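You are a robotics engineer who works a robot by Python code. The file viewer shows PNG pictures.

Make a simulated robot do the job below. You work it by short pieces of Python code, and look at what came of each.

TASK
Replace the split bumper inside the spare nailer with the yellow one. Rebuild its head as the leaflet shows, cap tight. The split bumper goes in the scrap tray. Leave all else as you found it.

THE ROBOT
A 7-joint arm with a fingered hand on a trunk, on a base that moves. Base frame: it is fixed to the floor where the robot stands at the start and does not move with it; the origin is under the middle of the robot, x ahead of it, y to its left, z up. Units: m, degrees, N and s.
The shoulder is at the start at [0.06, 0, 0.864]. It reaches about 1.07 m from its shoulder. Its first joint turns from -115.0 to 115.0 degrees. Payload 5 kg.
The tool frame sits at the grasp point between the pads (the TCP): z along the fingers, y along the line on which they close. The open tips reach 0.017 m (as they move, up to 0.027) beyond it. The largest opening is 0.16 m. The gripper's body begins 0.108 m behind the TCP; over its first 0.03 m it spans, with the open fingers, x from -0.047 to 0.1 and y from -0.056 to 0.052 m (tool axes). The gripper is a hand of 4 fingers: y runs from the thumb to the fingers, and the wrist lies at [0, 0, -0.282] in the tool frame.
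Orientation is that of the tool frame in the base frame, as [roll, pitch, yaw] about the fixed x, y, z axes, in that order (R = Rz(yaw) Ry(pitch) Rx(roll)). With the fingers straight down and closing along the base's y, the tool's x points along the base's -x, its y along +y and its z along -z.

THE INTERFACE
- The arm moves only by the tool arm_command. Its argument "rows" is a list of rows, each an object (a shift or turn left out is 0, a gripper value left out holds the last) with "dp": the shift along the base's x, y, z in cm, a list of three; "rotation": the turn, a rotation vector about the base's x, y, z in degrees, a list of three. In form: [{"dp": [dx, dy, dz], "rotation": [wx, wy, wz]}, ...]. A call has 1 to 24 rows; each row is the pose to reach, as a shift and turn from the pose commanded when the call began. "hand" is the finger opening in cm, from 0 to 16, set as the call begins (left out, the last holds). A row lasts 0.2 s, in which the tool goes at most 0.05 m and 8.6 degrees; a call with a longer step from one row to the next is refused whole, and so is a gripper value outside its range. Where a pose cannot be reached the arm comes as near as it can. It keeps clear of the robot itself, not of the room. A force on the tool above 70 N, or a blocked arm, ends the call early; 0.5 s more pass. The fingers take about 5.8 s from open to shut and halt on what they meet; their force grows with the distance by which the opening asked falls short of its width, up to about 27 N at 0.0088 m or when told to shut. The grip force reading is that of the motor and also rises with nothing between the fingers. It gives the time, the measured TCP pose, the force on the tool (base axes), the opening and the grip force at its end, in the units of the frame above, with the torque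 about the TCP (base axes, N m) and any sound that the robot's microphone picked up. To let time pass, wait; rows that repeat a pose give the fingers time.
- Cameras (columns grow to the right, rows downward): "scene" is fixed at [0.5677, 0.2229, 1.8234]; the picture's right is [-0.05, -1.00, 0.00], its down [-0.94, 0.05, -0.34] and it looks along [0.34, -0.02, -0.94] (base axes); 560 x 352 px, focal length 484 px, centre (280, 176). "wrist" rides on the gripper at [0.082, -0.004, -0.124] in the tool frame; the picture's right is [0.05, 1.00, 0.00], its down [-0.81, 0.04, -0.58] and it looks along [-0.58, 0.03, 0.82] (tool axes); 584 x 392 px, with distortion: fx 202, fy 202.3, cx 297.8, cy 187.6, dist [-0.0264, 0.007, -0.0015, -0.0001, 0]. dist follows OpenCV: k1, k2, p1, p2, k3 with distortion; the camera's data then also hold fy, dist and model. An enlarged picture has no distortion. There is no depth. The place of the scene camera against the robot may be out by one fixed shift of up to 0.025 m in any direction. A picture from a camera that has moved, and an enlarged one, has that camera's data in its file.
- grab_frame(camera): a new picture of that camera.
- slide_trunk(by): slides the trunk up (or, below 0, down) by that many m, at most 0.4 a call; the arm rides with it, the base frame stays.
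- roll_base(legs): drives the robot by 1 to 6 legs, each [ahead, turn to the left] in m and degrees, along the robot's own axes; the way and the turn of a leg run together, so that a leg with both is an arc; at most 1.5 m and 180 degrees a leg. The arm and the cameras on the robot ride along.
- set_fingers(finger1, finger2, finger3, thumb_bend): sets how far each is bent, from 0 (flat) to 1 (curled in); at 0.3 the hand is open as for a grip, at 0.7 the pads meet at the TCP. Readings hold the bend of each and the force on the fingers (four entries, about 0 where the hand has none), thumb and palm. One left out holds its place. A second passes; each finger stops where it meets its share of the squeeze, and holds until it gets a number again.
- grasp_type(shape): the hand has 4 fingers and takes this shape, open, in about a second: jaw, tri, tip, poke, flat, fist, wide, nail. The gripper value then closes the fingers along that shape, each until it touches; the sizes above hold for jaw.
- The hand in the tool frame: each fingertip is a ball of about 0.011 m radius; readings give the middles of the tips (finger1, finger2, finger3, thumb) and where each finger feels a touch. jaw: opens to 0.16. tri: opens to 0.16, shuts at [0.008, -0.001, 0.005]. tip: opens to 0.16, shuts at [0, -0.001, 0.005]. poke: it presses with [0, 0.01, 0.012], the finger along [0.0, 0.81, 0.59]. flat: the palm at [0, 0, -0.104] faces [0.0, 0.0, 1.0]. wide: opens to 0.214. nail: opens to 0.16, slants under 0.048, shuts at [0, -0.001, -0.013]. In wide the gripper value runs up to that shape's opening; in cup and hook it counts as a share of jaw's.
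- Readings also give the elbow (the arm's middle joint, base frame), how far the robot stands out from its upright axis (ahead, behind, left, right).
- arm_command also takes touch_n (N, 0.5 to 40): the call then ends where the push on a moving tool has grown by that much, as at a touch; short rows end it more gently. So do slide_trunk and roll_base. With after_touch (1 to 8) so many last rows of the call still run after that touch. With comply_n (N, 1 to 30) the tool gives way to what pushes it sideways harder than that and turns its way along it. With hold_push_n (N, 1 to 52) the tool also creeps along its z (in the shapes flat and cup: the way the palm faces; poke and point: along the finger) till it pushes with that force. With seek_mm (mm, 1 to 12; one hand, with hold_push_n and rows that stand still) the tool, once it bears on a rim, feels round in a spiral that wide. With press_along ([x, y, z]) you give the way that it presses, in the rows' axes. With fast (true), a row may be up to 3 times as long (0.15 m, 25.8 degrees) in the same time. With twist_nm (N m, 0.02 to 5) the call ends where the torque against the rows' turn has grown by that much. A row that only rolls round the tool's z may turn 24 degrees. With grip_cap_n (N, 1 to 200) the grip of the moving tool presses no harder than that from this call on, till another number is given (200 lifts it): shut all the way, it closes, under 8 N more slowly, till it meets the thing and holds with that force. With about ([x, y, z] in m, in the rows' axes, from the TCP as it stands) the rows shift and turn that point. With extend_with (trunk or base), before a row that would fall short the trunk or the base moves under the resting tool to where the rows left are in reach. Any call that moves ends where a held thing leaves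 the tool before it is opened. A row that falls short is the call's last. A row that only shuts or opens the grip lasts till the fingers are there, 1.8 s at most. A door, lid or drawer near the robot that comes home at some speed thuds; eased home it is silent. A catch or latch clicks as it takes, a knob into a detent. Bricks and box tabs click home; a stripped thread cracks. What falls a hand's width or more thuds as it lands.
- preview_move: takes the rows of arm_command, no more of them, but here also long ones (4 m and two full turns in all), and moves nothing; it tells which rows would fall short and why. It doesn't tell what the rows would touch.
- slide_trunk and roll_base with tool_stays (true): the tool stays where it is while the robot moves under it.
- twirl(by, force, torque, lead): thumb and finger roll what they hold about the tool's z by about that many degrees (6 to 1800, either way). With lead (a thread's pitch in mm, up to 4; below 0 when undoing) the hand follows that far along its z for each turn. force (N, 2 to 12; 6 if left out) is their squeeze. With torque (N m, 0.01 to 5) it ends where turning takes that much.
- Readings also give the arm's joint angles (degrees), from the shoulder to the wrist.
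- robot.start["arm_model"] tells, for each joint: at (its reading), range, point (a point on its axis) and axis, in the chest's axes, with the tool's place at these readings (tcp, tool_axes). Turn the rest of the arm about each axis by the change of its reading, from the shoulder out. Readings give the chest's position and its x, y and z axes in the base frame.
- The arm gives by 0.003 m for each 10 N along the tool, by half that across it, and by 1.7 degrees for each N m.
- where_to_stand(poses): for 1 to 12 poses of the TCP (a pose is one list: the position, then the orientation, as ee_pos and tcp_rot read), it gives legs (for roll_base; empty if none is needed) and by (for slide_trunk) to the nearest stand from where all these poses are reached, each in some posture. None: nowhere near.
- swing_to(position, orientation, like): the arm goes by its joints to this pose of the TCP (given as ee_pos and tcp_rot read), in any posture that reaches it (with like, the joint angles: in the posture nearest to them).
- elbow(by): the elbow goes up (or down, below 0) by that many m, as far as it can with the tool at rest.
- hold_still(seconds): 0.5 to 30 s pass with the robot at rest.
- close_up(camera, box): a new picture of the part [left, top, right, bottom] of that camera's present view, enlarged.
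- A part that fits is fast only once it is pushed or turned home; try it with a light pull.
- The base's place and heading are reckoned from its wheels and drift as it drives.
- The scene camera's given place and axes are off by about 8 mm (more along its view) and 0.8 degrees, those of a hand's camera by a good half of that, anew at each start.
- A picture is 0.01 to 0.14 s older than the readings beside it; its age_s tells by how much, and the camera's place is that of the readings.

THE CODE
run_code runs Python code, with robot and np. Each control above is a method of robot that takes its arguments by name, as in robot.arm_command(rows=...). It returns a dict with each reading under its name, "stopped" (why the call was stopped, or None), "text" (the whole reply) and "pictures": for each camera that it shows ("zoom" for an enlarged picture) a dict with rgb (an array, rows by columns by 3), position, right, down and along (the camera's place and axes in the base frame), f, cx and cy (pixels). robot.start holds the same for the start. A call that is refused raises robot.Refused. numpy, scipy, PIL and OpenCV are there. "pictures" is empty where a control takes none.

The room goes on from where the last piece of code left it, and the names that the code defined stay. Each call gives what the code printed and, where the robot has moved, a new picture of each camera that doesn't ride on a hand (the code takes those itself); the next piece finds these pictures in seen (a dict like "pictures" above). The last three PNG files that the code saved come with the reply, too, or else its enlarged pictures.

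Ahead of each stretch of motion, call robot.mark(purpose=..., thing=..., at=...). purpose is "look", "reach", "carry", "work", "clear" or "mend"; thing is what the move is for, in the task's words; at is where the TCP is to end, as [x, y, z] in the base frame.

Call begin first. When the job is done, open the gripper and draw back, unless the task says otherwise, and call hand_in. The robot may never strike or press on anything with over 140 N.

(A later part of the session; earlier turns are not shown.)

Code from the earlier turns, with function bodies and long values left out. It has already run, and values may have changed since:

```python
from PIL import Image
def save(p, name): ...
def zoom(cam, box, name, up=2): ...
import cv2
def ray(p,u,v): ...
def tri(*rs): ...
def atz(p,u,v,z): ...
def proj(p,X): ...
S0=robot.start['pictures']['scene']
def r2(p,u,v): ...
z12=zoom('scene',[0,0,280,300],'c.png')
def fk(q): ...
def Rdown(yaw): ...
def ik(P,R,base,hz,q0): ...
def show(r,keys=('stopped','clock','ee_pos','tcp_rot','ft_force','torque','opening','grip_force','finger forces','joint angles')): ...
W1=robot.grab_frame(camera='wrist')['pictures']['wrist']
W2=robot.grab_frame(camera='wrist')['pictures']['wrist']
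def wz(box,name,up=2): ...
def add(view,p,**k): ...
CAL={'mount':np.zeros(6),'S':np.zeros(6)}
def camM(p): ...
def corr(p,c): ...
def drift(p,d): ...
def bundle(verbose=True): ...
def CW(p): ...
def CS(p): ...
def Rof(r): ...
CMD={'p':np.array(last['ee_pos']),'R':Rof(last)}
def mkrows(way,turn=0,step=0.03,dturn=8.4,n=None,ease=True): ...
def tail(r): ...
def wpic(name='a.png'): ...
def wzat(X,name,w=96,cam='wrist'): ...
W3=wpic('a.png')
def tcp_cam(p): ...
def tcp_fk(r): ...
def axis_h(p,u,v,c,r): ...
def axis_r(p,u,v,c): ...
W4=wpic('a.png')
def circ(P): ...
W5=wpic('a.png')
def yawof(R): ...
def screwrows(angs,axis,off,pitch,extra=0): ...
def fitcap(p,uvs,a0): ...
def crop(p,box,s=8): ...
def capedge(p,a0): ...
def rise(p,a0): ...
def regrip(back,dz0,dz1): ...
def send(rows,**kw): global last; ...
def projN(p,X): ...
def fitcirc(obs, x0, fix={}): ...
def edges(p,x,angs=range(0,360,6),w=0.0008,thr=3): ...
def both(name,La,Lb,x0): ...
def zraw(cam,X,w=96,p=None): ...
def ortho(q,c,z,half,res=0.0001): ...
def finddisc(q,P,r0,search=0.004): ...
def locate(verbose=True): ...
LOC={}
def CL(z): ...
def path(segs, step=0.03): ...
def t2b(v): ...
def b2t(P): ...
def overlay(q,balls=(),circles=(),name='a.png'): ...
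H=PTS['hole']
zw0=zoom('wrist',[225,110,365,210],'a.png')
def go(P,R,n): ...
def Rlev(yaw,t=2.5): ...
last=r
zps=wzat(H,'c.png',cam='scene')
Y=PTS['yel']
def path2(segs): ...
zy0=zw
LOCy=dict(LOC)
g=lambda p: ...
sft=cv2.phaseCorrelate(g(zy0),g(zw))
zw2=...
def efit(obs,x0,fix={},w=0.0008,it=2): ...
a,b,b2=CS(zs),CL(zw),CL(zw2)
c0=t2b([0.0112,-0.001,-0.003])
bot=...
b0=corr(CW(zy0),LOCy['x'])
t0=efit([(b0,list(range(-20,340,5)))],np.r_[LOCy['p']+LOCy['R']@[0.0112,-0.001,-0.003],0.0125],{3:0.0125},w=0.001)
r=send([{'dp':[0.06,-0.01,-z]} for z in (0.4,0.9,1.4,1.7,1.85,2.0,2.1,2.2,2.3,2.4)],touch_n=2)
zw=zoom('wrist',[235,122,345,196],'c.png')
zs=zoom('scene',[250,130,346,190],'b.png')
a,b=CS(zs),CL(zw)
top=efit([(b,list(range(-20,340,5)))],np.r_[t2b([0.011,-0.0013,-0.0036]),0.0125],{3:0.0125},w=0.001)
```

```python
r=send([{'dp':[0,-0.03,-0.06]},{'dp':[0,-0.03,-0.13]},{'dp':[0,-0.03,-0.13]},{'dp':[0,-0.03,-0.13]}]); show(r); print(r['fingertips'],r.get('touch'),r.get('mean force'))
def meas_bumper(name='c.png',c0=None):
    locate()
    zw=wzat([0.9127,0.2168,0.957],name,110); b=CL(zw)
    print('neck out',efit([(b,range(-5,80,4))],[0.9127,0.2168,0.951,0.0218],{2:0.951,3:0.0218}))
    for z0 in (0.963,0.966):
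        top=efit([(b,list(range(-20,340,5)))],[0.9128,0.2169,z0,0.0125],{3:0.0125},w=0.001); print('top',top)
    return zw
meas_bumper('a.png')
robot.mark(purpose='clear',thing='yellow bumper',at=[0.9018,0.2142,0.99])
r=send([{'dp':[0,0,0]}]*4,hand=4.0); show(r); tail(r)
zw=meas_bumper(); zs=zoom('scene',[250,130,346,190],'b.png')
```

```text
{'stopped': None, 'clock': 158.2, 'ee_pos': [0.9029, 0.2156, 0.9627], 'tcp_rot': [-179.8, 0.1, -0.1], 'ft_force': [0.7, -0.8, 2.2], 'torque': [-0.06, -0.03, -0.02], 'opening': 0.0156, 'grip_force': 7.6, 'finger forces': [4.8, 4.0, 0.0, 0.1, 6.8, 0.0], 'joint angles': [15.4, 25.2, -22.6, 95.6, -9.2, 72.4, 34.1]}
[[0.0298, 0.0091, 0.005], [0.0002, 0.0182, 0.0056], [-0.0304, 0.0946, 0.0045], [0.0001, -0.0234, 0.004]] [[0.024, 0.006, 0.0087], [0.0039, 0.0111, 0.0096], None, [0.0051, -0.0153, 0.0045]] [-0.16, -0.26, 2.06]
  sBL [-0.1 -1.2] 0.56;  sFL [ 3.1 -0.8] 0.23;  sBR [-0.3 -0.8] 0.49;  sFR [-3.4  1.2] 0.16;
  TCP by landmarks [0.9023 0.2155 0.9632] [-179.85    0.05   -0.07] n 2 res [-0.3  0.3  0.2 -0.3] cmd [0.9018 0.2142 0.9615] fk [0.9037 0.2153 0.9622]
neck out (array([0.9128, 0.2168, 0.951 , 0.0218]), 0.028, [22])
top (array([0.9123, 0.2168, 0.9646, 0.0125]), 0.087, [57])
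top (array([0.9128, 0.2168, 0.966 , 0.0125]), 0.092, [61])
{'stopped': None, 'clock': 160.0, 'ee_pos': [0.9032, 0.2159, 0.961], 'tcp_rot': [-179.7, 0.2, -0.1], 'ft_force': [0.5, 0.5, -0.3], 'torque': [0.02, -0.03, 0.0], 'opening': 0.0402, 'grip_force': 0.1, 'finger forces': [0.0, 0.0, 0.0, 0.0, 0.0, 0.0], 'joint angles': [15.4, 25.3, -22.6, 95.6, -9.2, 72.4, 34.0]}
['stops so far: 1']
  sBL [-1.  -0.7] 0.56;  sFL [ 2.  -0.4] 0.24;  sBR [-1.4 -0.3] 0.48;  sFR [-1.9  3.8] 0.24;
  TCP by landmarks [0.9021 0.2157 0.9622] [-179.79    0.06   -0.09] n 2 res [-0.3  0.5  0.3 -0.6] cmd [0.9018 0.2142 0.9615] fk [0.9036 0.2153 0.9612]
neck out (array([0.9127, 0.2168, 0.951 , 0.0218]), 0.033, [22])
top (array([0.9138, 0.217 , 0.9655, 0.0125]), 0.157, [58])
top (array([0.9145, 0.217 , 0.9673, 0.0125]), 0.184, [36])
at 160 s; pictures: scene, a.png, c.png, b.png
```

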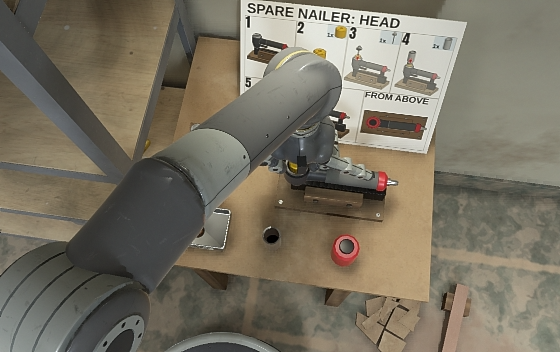

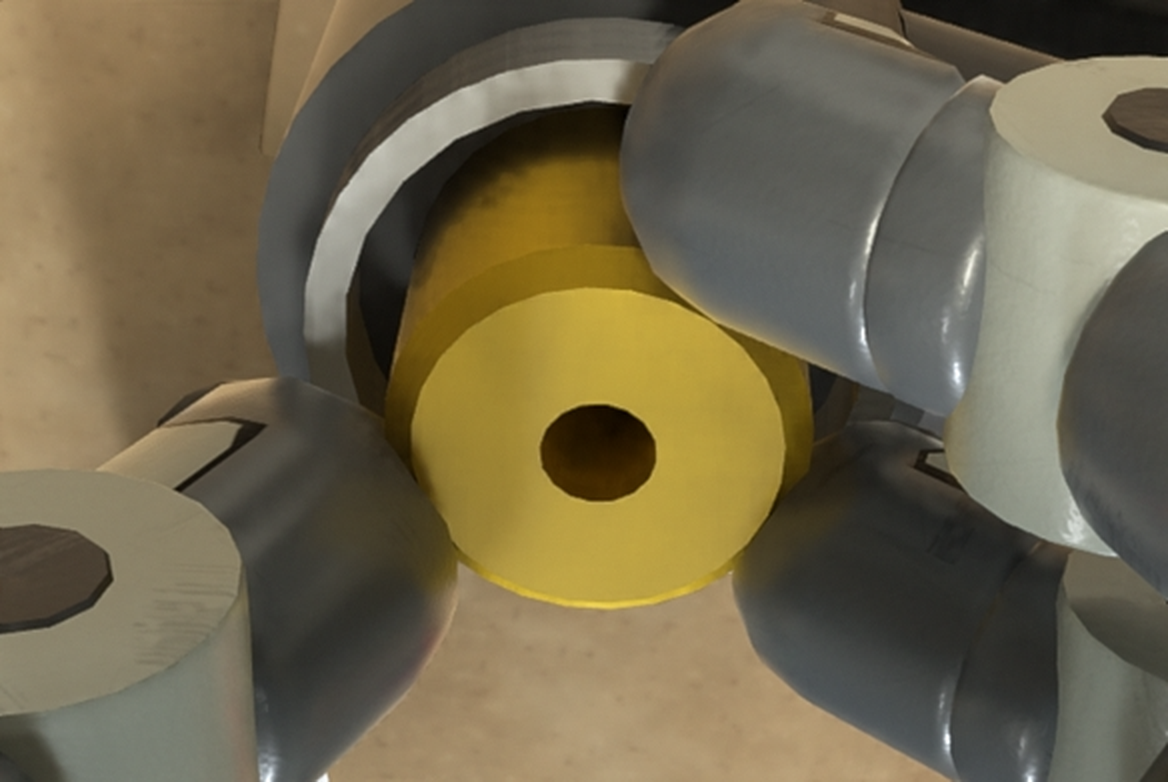

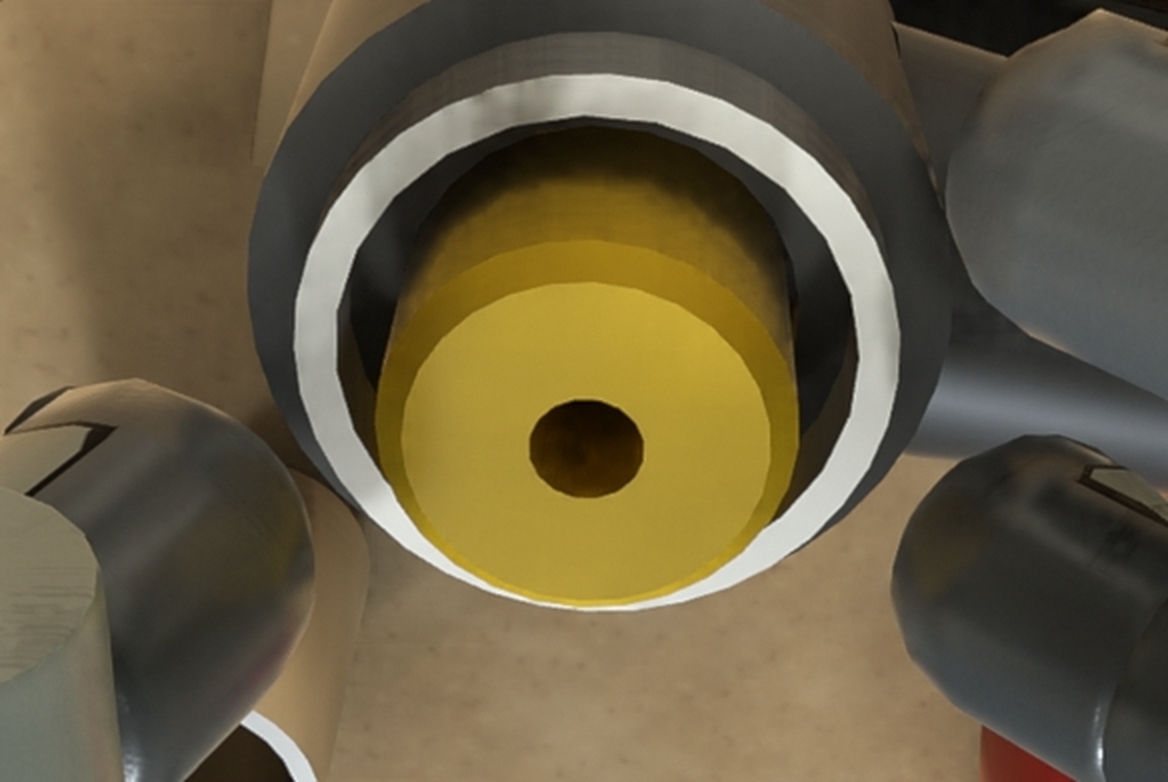

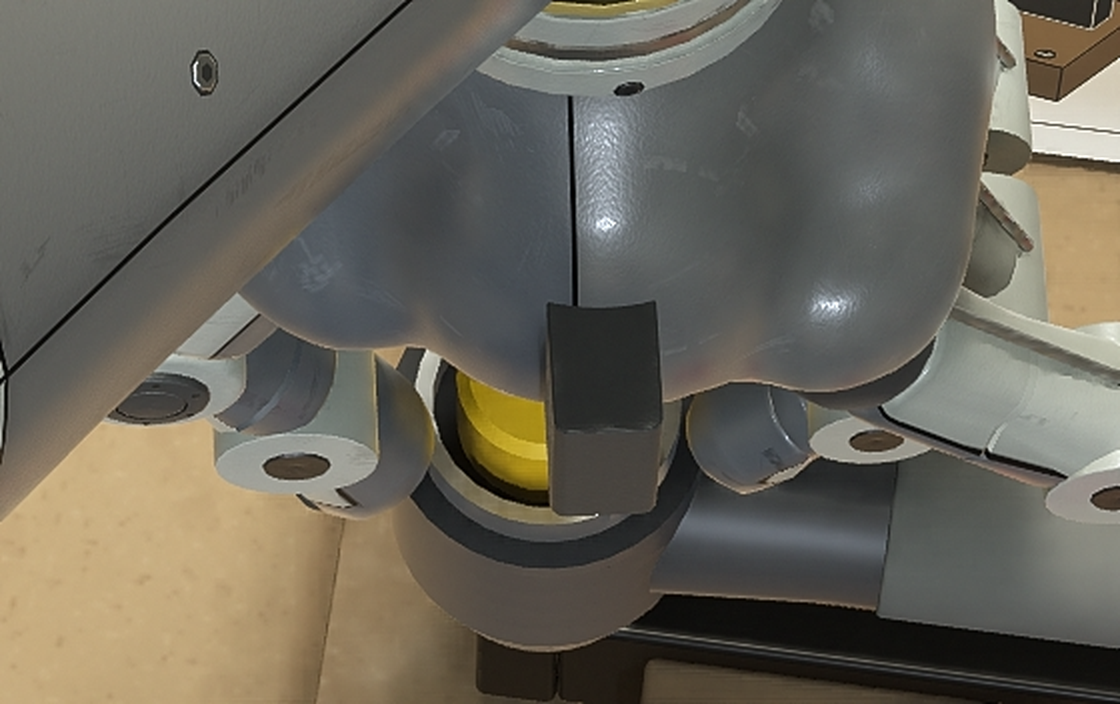

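```python
th=np.array(last['fingertips'][3]); print(th)
dx=0.9105-LOC['p'][0]; dy=0.2168+th[1]-LOC['p'][1]; p=CMD['p'].copy(); print(dx,dy)
robot.mark(purpose='work',thing='yellow bumper (press home)',at=[float(p[0]+dx),float(p[1]+dy),0.974])
r=send(path2([([[p[0],p[1],0.98],[p[0]+dx*.3,p[1]+dy*.3,0.989],[p[0]+dx*.9,p[1]+dy*.9,0.989],[p[0]+dx,p[1]+dy,0.984]],None,0.011)])); show(r)
zw=meas_bumper('a.png')
r=send([{'dp':[0,0,-z]} for z in (0.3,0.5,0.65,0.8,0.95,1.1,1.25,1.4,1.55,1.7)],touch_n=10); show(r); tail(r); print(r['fingertips'],r.get('touch'))
zw=meas_bumper(); zs=zoom('scene',[250,130,346,190],'b.png')
```

```text
[-0.0003 -0.033   0.0032]
0.008367611166901656 -0.03187318732142977
{'stopped': None, 'clock': 162.0, 'ee_pos': [0.9104, 0.183, 0.9835], 'tcp_rot': [-179.7, 0.2, -0.1], 'ft_force': [-0.7, 0.4, -0.6], 'torque': [0.0, 0.03, 0.0], 'opening': 0.0402, 'grip_force': 0.0, 'finger forces': [0.1, 0.0, 0.1, 0.0, 0.1, 0.0], 'joint angles': [18.4, 27.4, -23.1, 89.1, -10.6, 78.1, 29.5]}
  sBL [ 0.5 -0.9] 0.55;  sFL [-2.5  1.6] 0.21;  sBR [ 0.5 -1.1] 0.53;  sFR [ 3.9 -3.6] 0.18;  sSt [ 0.3 -0.4] 0.29;
  TCP by landmarks [0.9103 0.1835 0.9843] [-179.75    0.15   -0.02] n 2 res [-0.  -0.  -0.1  0. ] cmd [0.9102 0.1823 0.984 ] fk [0.9114 0.1823 0.9833]
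neck out (array([0.9128, 0.2168, 0.951 , 0.0218]), 0.032, [21])
top (array([0.9126, 0.2173, 0.9625, 0.0125]), 0.045, [48])
top (array([0.9152, 0.2161, 0.9693, 0.0125]), 0.162, [21])
{'stopped': "stopped in row 10: the force on the tool changed by as much as was asked; the commanded pose now lies on the row's line, as far along as the tool got", 'clock': 164.5, 'ee_pos': [0.9118, 0.184, 0.9754], 'tcp_rot': [-179.6, -0.1, -0.3], 'ft_force': [-0.6, 0.0, 1.7], 'torque': [0.08, 0.04, 0.02], 'opening': 0.0399, 'grip_force': 0.0, 'finger forces': [0.0, 0.0, 0.0, 0.0, 1.3, 0.0], 'joint angles': [18.5, 27.7, -22.9, 90.0, -9.6, 76.5, 29.8]}
['stops so far: 1', "stopped in row 10: the force on the tool changed by as much as was asked; the commanded pose now lies on the row's line, as far along as the tool got"]
[[0.0297, 0.0306, 0.0066], [-0.0004, 0.0311, 0.0066], [-0.0301, 0.1252, -0.0149], [-0.0003, -0.0323, 0.0044]] [None, None, None, [-0.0011, -0.0351, 0.0193]]
  sBL [-1.4 -1. ] 0.54;  sFL [-2.   4.6] 0.12;  sBR [-1.6 -1.5] 0.54;  sFR [-4.7  4.1] 0.17;  sSt [-1.4 -0.4] 0.25;
  TCP by landmarks [0.9107 0.1843 0.9753] [-179.68   -0.04   -0.05] n 2 res [-0.1  0.  -0.1 -0.2] cmd [0.9102 0.1823 0.9748] fk [0.9116 0.1834 0.9743]
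neck out (array([0.913 , 0.2168, 0.951 , 0.0218]), 0.032, [22])
top (array([0.9125, 0.2174, 0.9623, 0.0125]), 0.061, [46])
top (array([0.9148, 0.216 , 0.9698, 0.0125]), 0.169, [20])
at 164 s; pictures: scene, a.png, c.png, b.png
```

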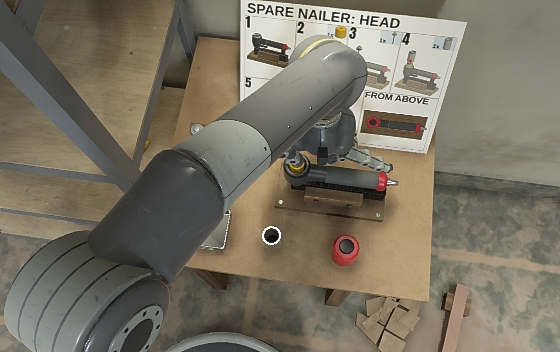

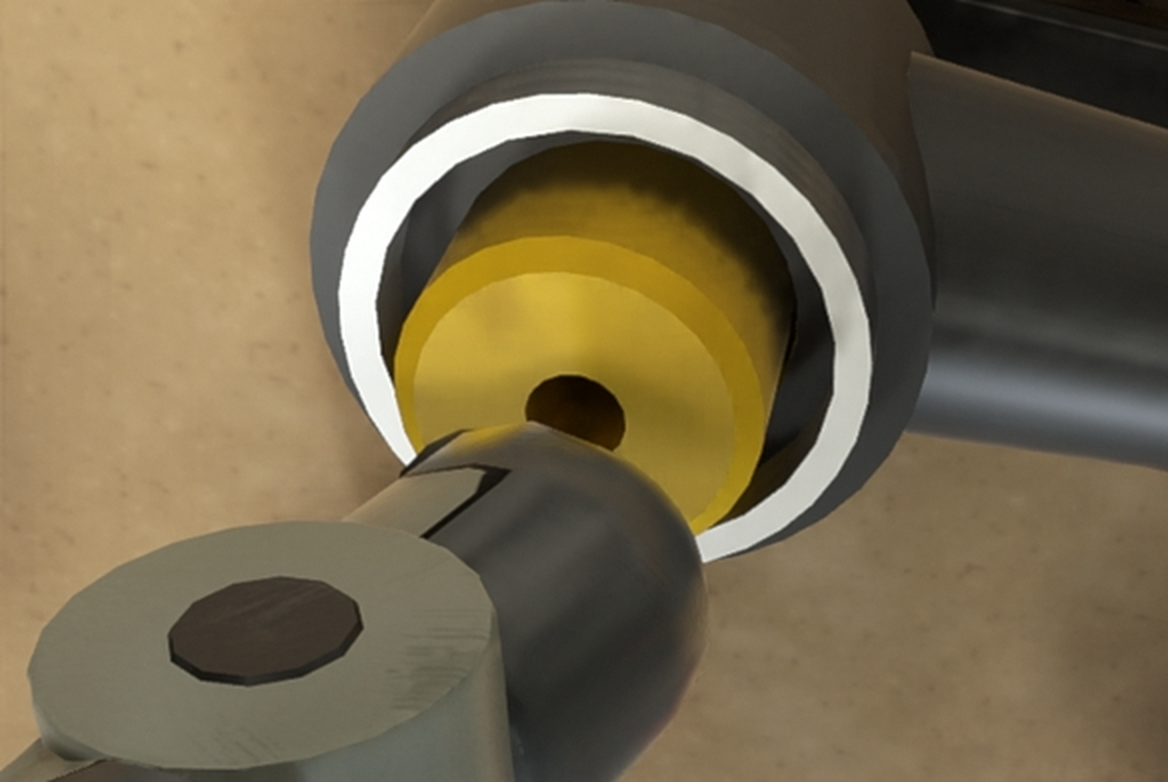

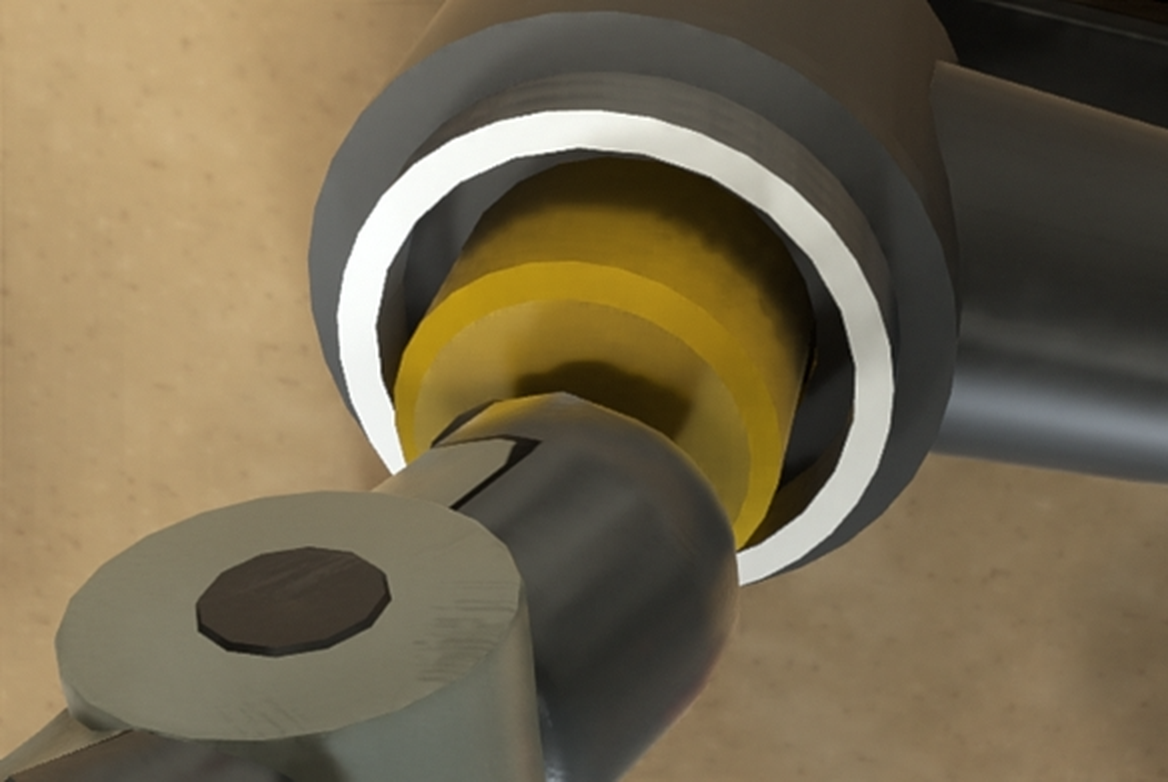

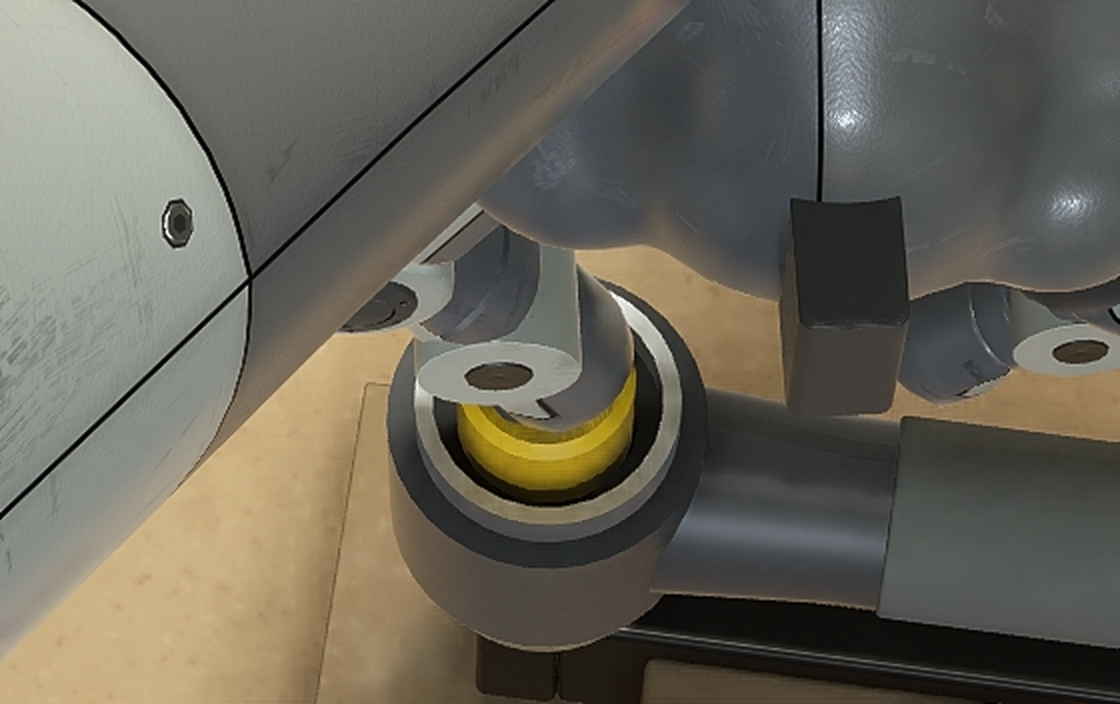

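```python
def hline(p,u,v):
    o,d=ray(p,u,v); d=d.copy(); d[2]=0; o=o.copy(); o[2]=0; return o,d/np.linalg.norm(d)
print('post',tri(hline(CS(S0),80,125),hline(CW(W1),722/2,540/2),hline(CW(W2),790/2,250/2),hline(CW(W3),160/2,72/2)))
a=CS(zps); b=CW(zw0)
print(efit([(a,list(range(60,330,5)))],[1.0222,0.419,0.898,0.0132],{2:0.898,3:0.0132},w=0.0012))
print(efit([(a,list(range(0,360,10)))],[1.0222,0.419,0.9073,0.0067],{2:0.9073},w=0.0012))
print(efit([(b,list(range(-150,150,5)))],[1.0222,0.419,0.898,0.0132],{3:0.0132},w=0.0012))
p=CMD['p'].copy()
robot.mark(purpose='reach',thing='piston',at=[1.022,0.417,0.91])
rows=path2([([[p[0],p[1],1.0],[0.925,0.22,1.02],[0.975,0.33,1.015],[1.012,0.40,0.985],[1.022,0.417,0.95]],None,0.032)])
r=send(rows); show(r); tail(r)
W=wpic('a.png'); zb_s=zoom('scene',[250,130,346,190],'b.png')
a=CS(zb_s); print(efit([(a,list(range(0,360,6)))],[0.9127,0.2172,0.9625,0.0125],{2:0.9625}),efit([(a,list(range(0,360,10)))],[0.9127,0.2172,0.9625,0.0038],{2:0.9625}))
```

```text
post (array([0.9067, 0.5405, 0.    ]), [0.0029, 0.0069, 0.0045, 0.0006])
(array([1.0223, 0.4194, 0.898 , 0.0132]), 0.058, [51])
(array([1.0225, 0.4197, 0.9073, 0.0066]), 0.123, [33])
(array([1.022 , 0.418 , 0.8966, 0.0132]), 0.035, [57])
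{'stopped': None, 'clock': 167.3, 'ee_pos': [1.0231, 0.4182, 0.9485], 'tcp_rot': [179.9, 0.0, -0.2], 'ft_force': [0.1, -0.5, 0.0], 'torque': [0.01, 0.01, 0.0], 'opening': 0.0399, 'grip_force': 0.1, 'finger forces': [0.1, 0.0, 0.0, 0.0, 0.0, 0.1], 'joint angles': [-2.4, 33.9, -18.3, 83.3, -10.4, 76.3, 56.3]}
['stops so far: 1']
(array([0.9127, 0.2172, 0.9625, 0.0125]), 0.046, [56]) (array([0.9128, 0.2172, 0.9625, 0.0038]), 0.061, [34])
at 167 s; pictures: scene, a.png, b.png
```

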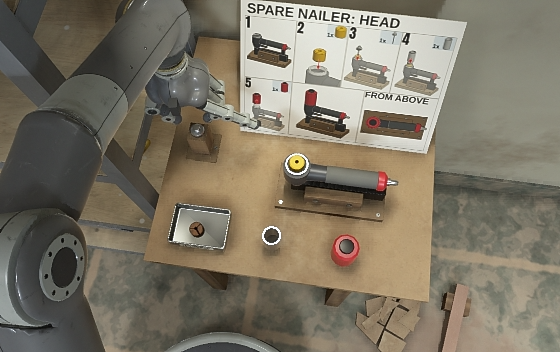

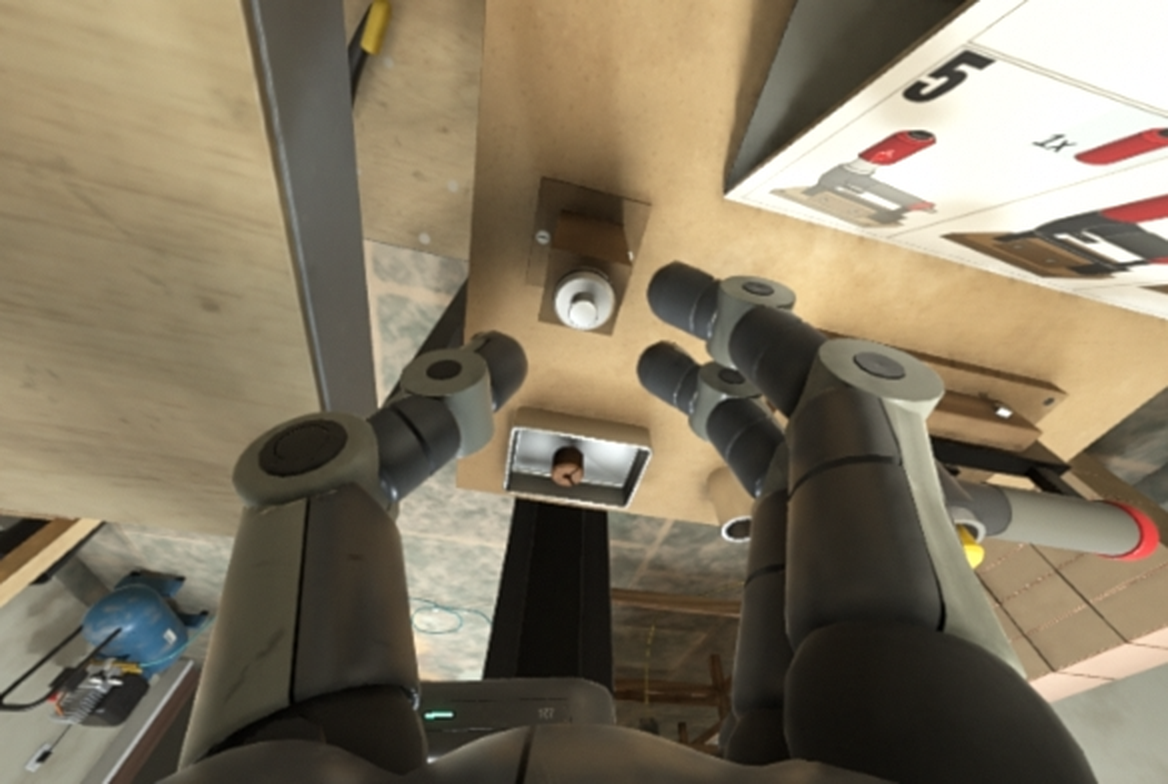

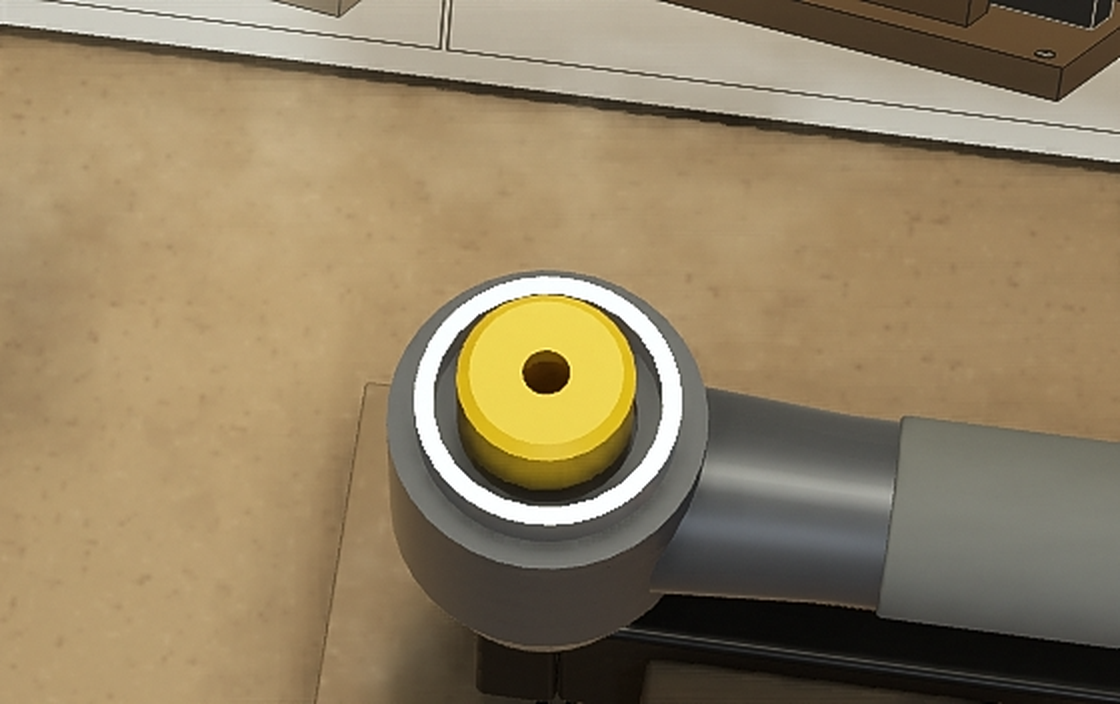

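```python
def plane(p,uv1,uv2):
    o,d1=ray(p,*uv1); _,d2=ray(p,*uv2); n=np.cross(d1,d2); return o,n/np.linalg.norm(n)
o,n=plane(CS(z12),(412/2,10/2),(312/2,375/2))
for uv in ((255,20),(322,400)):
    oo,d=ray(CW(W),uv[0]/2,uv[1]/2); print(oo+d*((o-oo)@n)/(d@n))
o,n=plane(CW(W4),(385/2,593/2),(690/2,558/2))
for uv in ((255,20),(322,400)):
    oo,d=ray(CW(W),uv[0]/2,uv[1]/2); print(oo+d*((o-oo)@n)/(d@n))
print(last['elbow'],last['stands out'])
Image.fromarray(W5['rgb']).resize((1168,784),Image.LANCZOS).save('a.png')
```

```text
[1.1171 0.4982 0.9495]
[1.0043 0.5178 0.9535]
[1.1169 0.4973 0.9509]
[1.0028 0.5193 0.9517]
[0.6587, 0.4908, 1.366] [0.771, 0.302, 0.345, 0.345]
at 167 s; pictures: a.png
```

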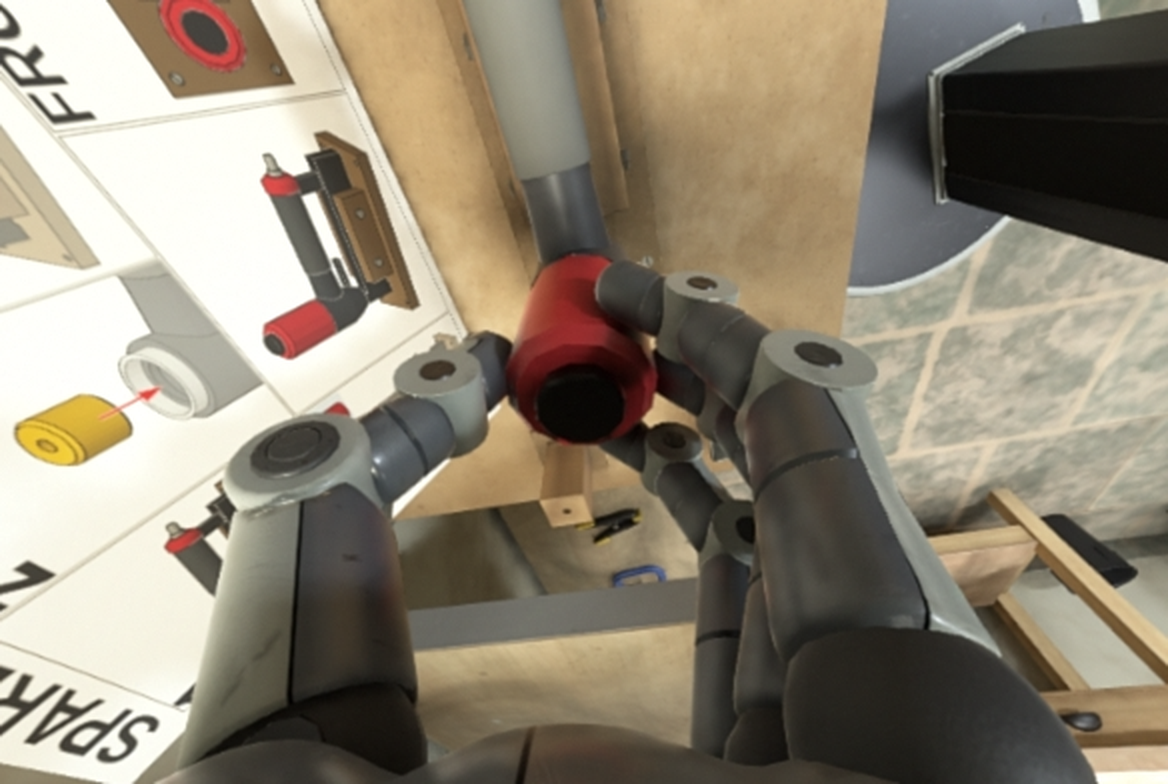

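```python
def toolcam(z):
    # camera data in the tool frame
    Mt=np.array([[0.0502,-0.8154,-0.5767],[0.9987,0.0414,0.0283],[0.0008,-0.5774,0.8164]]); q=dict(z)
    F=np.diag([1.,-1,-1])   # shown as for yaw 0: x ahead, y left, z up, origin at the TCP
    q['position']=F@np.array([0.082,-0.004,-0.124]); q['right'],q['down'],q['along']=(F@Mt).T
    return corr(q,CAL['mount'])
zw=zoom('wrist',[244,118,340,182],'c.png'); b=toolcam(zw)
f1=efit([(b,list(range(-170,170,5)))],[0.0005,0.0012,-0.052,0.0132],{3:0.0132},w=0.001,it=3); print(f1)
overlay(b,[],[f1[0],f1[0]+[0,0,0.0093,-0.0065]],'c.png')
```

```text
(array([ 0.0003,  0.0004, -0.0526,  0.0132]), 0.042, [66])
at 167 s; pictures: c.png
```

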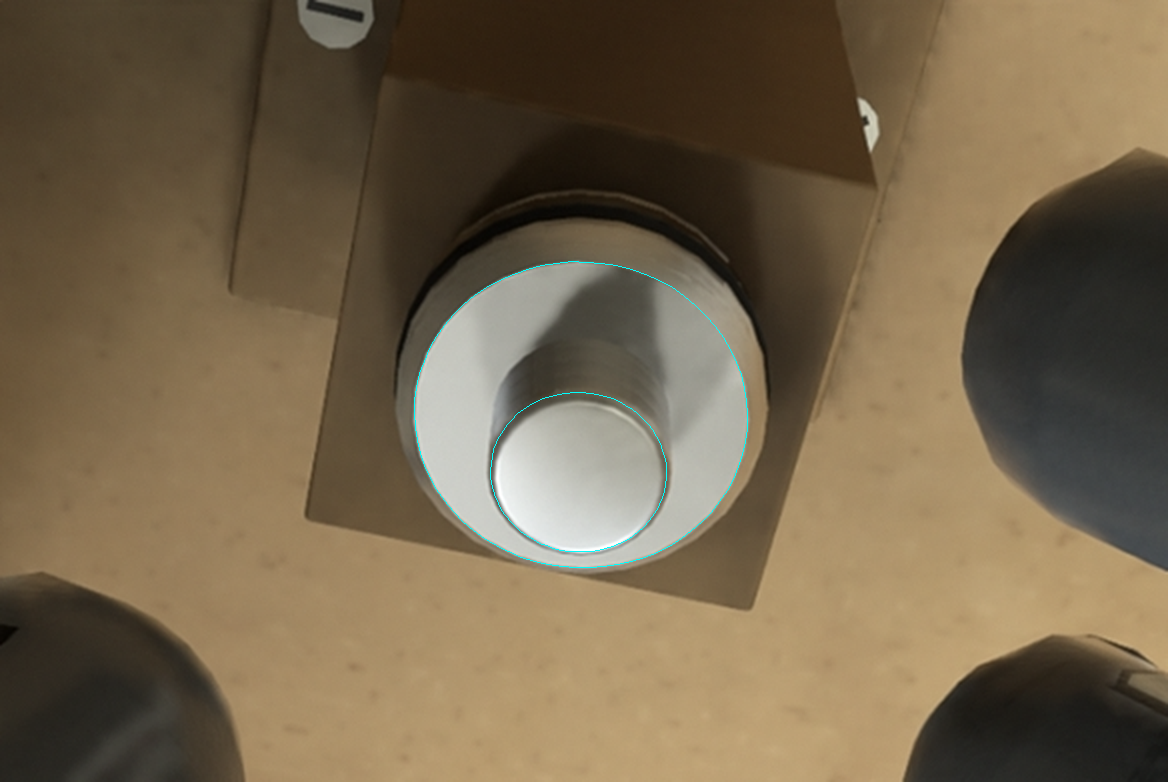

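```python
robot.mark(purpose='reach',thing='piston',at=[1.0227,0.4164,0.907])
r=send([{'dp':[0.07,-0.06,-z]} for z in (0.5,1.0,1.5,2.0,2.5,3.0,3.4,3.7,3.9,4.05,4.2,4.35,4.5,4.65,4.8)],hand=1.7,touch_n=3); show(r); tail(r); print(r['fingertips'],r.get('touch'))
zw=zoom('wrist',[240,135,340,202],'a.png'); b=toolcam(zw)
print(efit([(b,list(range(-170,170,5)))],[-0.0004,0.001,-0.001,0.0067],{3:0.0067},w=0.001,it=3))
zs=wzat(H,'b.png',cam='scene')
```

```text
{'stopped': "stopped in row 15: the force on the tool changed by as much as was asked; the commanded pose now lies on the row's line, as far along as the tool got", 'clock': 170.8, 'ee_pos': [1.0234, 0.4181, 0.9049], 'tcp_rot': [179.9, -0.1, -0.1], 'ft_force': [-0.7, 0.2, 2.3], 'torque': [0.03, 0.0, 0.01], 'opening': 0.0162, 'grip_force': 0.1, 'finger forces': [0.0, 0.1, 0.1, 0.0, 1.5, 0.1], 'joint angles': [-2.0, 36.6, -17.7, 85.7, -7.2, 69.9, 57.6]}
['stops so far: 1', "stopped in row 15: the force on the tool changed by as much as was asked; the commanded pose now lies on the row's line, as far along as the tool got"]
[[0.0304, 0.0184, 0.006], [0.0, 0.0184, 0.0061], [-0.0294, 0.1219, -0.0127], [0.0002, -0.0216, 0.0038]] [None, None, None, [-0.0007, -0.0147, 0.0143]]
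(array([0.0068, 0.0011, 0.0102, 0.0067]), 0.202, [50])
at 171 s; pictures: scene, a.png, b.png
```

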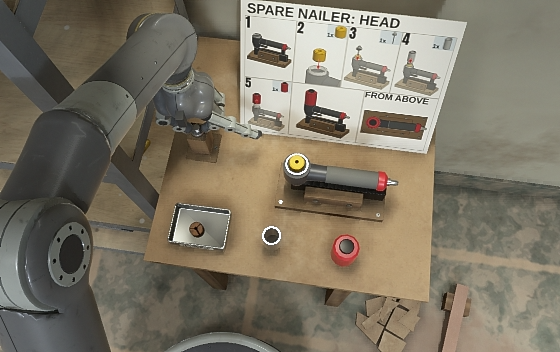

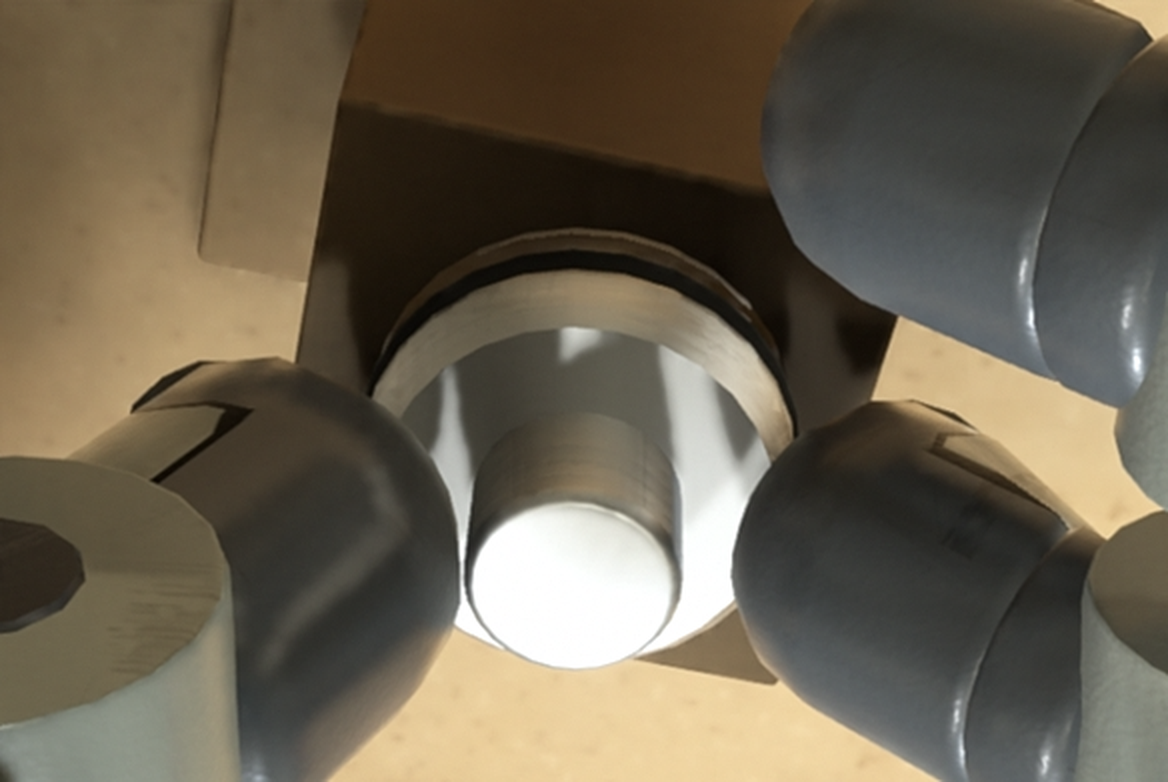

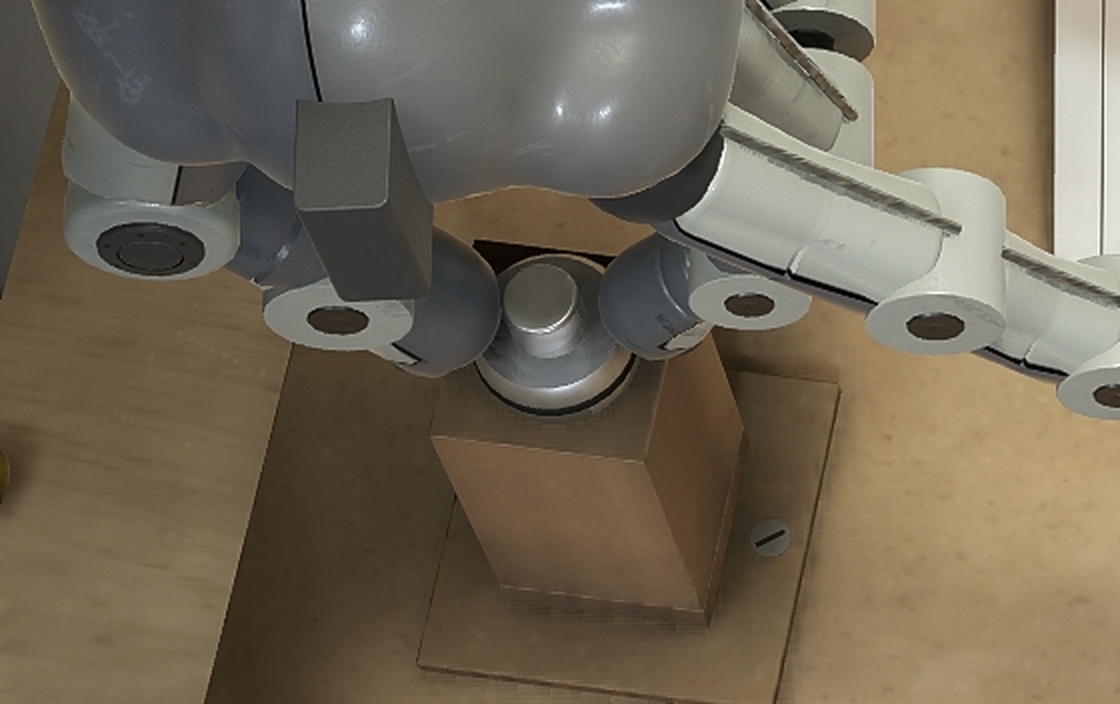

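```python
r=send([{'dp':[0,0.04,0]}]*2,hand=0,grip_cap_n=7); show(r); tail(r); print(r['fingertips'],r.get('touch'),r.get('mean force'))
zw=zoom('wrist',[240,135,340,202],'a.png'); zs=wzat(H,'b.png',cam='scene')
```

```text
{'stopped': None, 'clock': 172.5, 'ee_pos': [1.0234, 0.4187, 0.9046], 'tcp_rot': [179.8, -0.1, -0.1], 'ft_force': [0.3, -0.4, 3.8], 'torque': [-0.03, 0.0, -0.01], 'opening': 0.0106, 'grip_force': 7.2, 'finger forces': [0.1, 4.8, 0.0, 0.0, 4.2, 0.0], 'joint angles': [-2.0, 36.6, -17.8, 85.7, -7.3, 70.0, 57.7]}
['stops so far: 1']
[[0.0312, 0.006, 0.0048], [0.0002, 0.0163, 0.0056], [-0.0298, 0.1131, -0.0052], [-0.0005, -0.0189, 0.0045]] [None, [0.001, 0.0115, 0.0138], None, [0.0004, -0.0111, 0.0082]] None
at 173 s; pictures: scene, a.png, b.png
```

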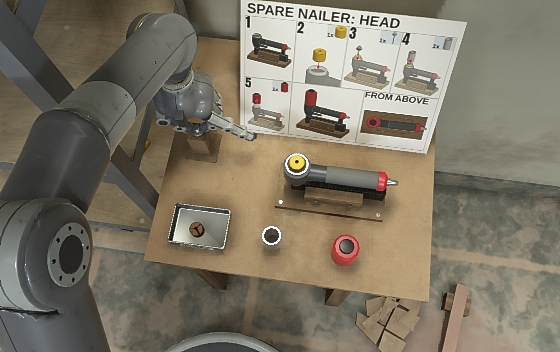

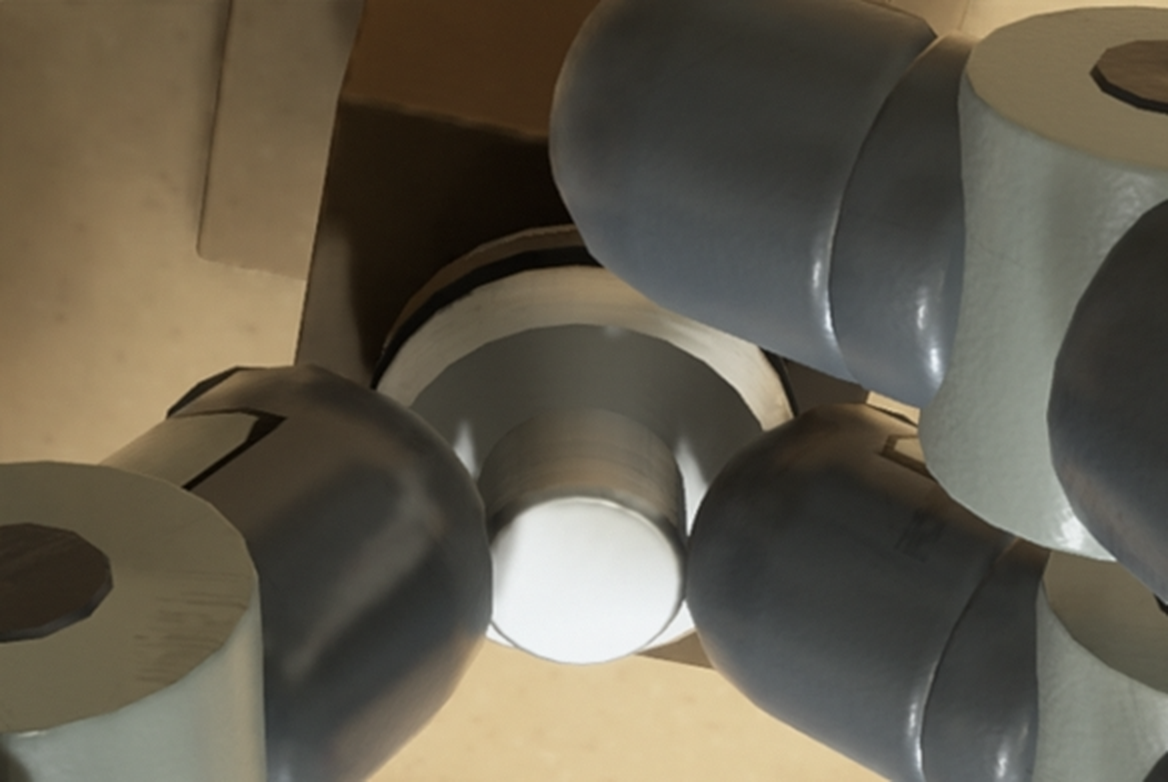

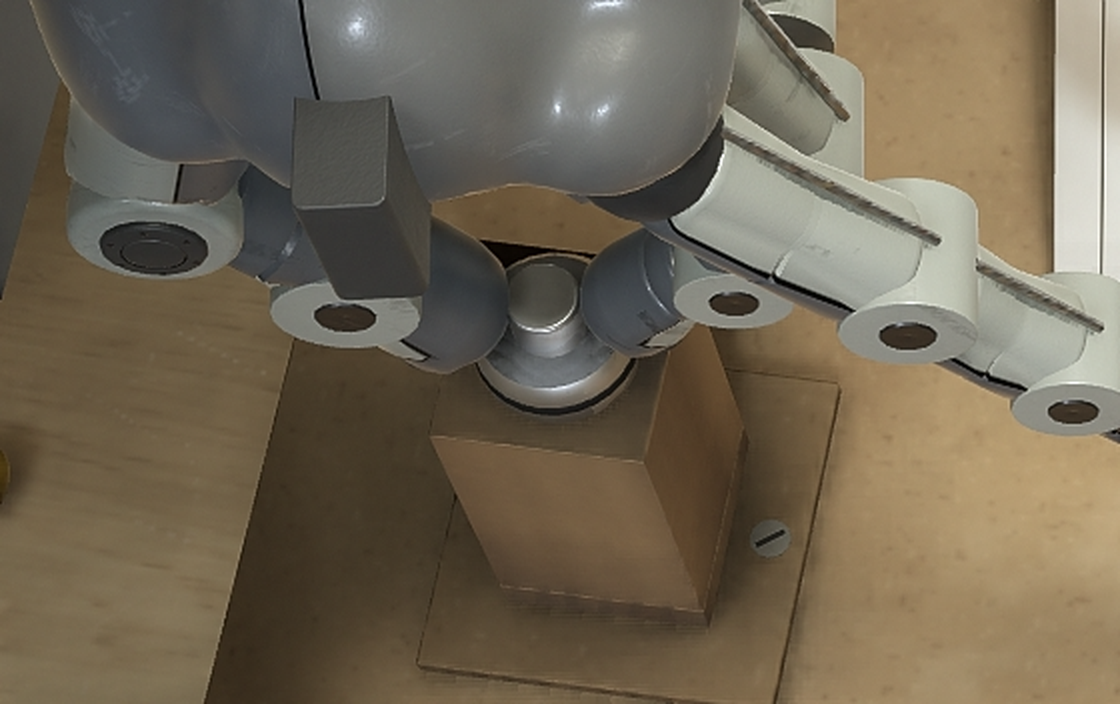

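```python
robot.mark(purpose='carry',thing='piston',at=[0.9127,0.2155,0.981])
r=send([{'dp':[0,0,z]} for z in (0.05,0.1,0.15,0.2,0.3,0.5,0.9,1.4,1.8)]); show(r); tail(r); print(r['fingertips'],r.get('touch'),r.get('mean force'))
zw=zoom('wrist',[240,135,340,202],'a.png'); zs=wzat(H,'b.png',cam='scene')
```

```text
{'stopped': None, 'clock': 174.8, 'ee_pos': [1.0247, 0.4172, 0.923], 'tcp_rot': [179.8, -0.1, -0.1], 'ft_force': [-0.1, 0.4, 0.9], 'torque': [-0.04, 0.02, -0.01], 'opening': 0.0085, 'grip_force': 6.8, 'finger forces': [0.1, 4.4, 0.0, 0.0, 3.2, 0.1], 'joint angles': [-2.3, 35.5, -18.1, 84.8, -8.5, 72.3, 57.2]}
['stops so far: 1']
[[0.0299, 0.0049, 0.0049], [0.0001, 0.0157, 0.0067], [-0.0301, 0.1018, 0.0028], [0.0001, -0.0174, 0.0029]] [None, [-0.002, 0.0107, 0.0132], None, [0.001, -0.0067, 0.005]] None
at 175 s; pictures: scene, a.png, b.png
```

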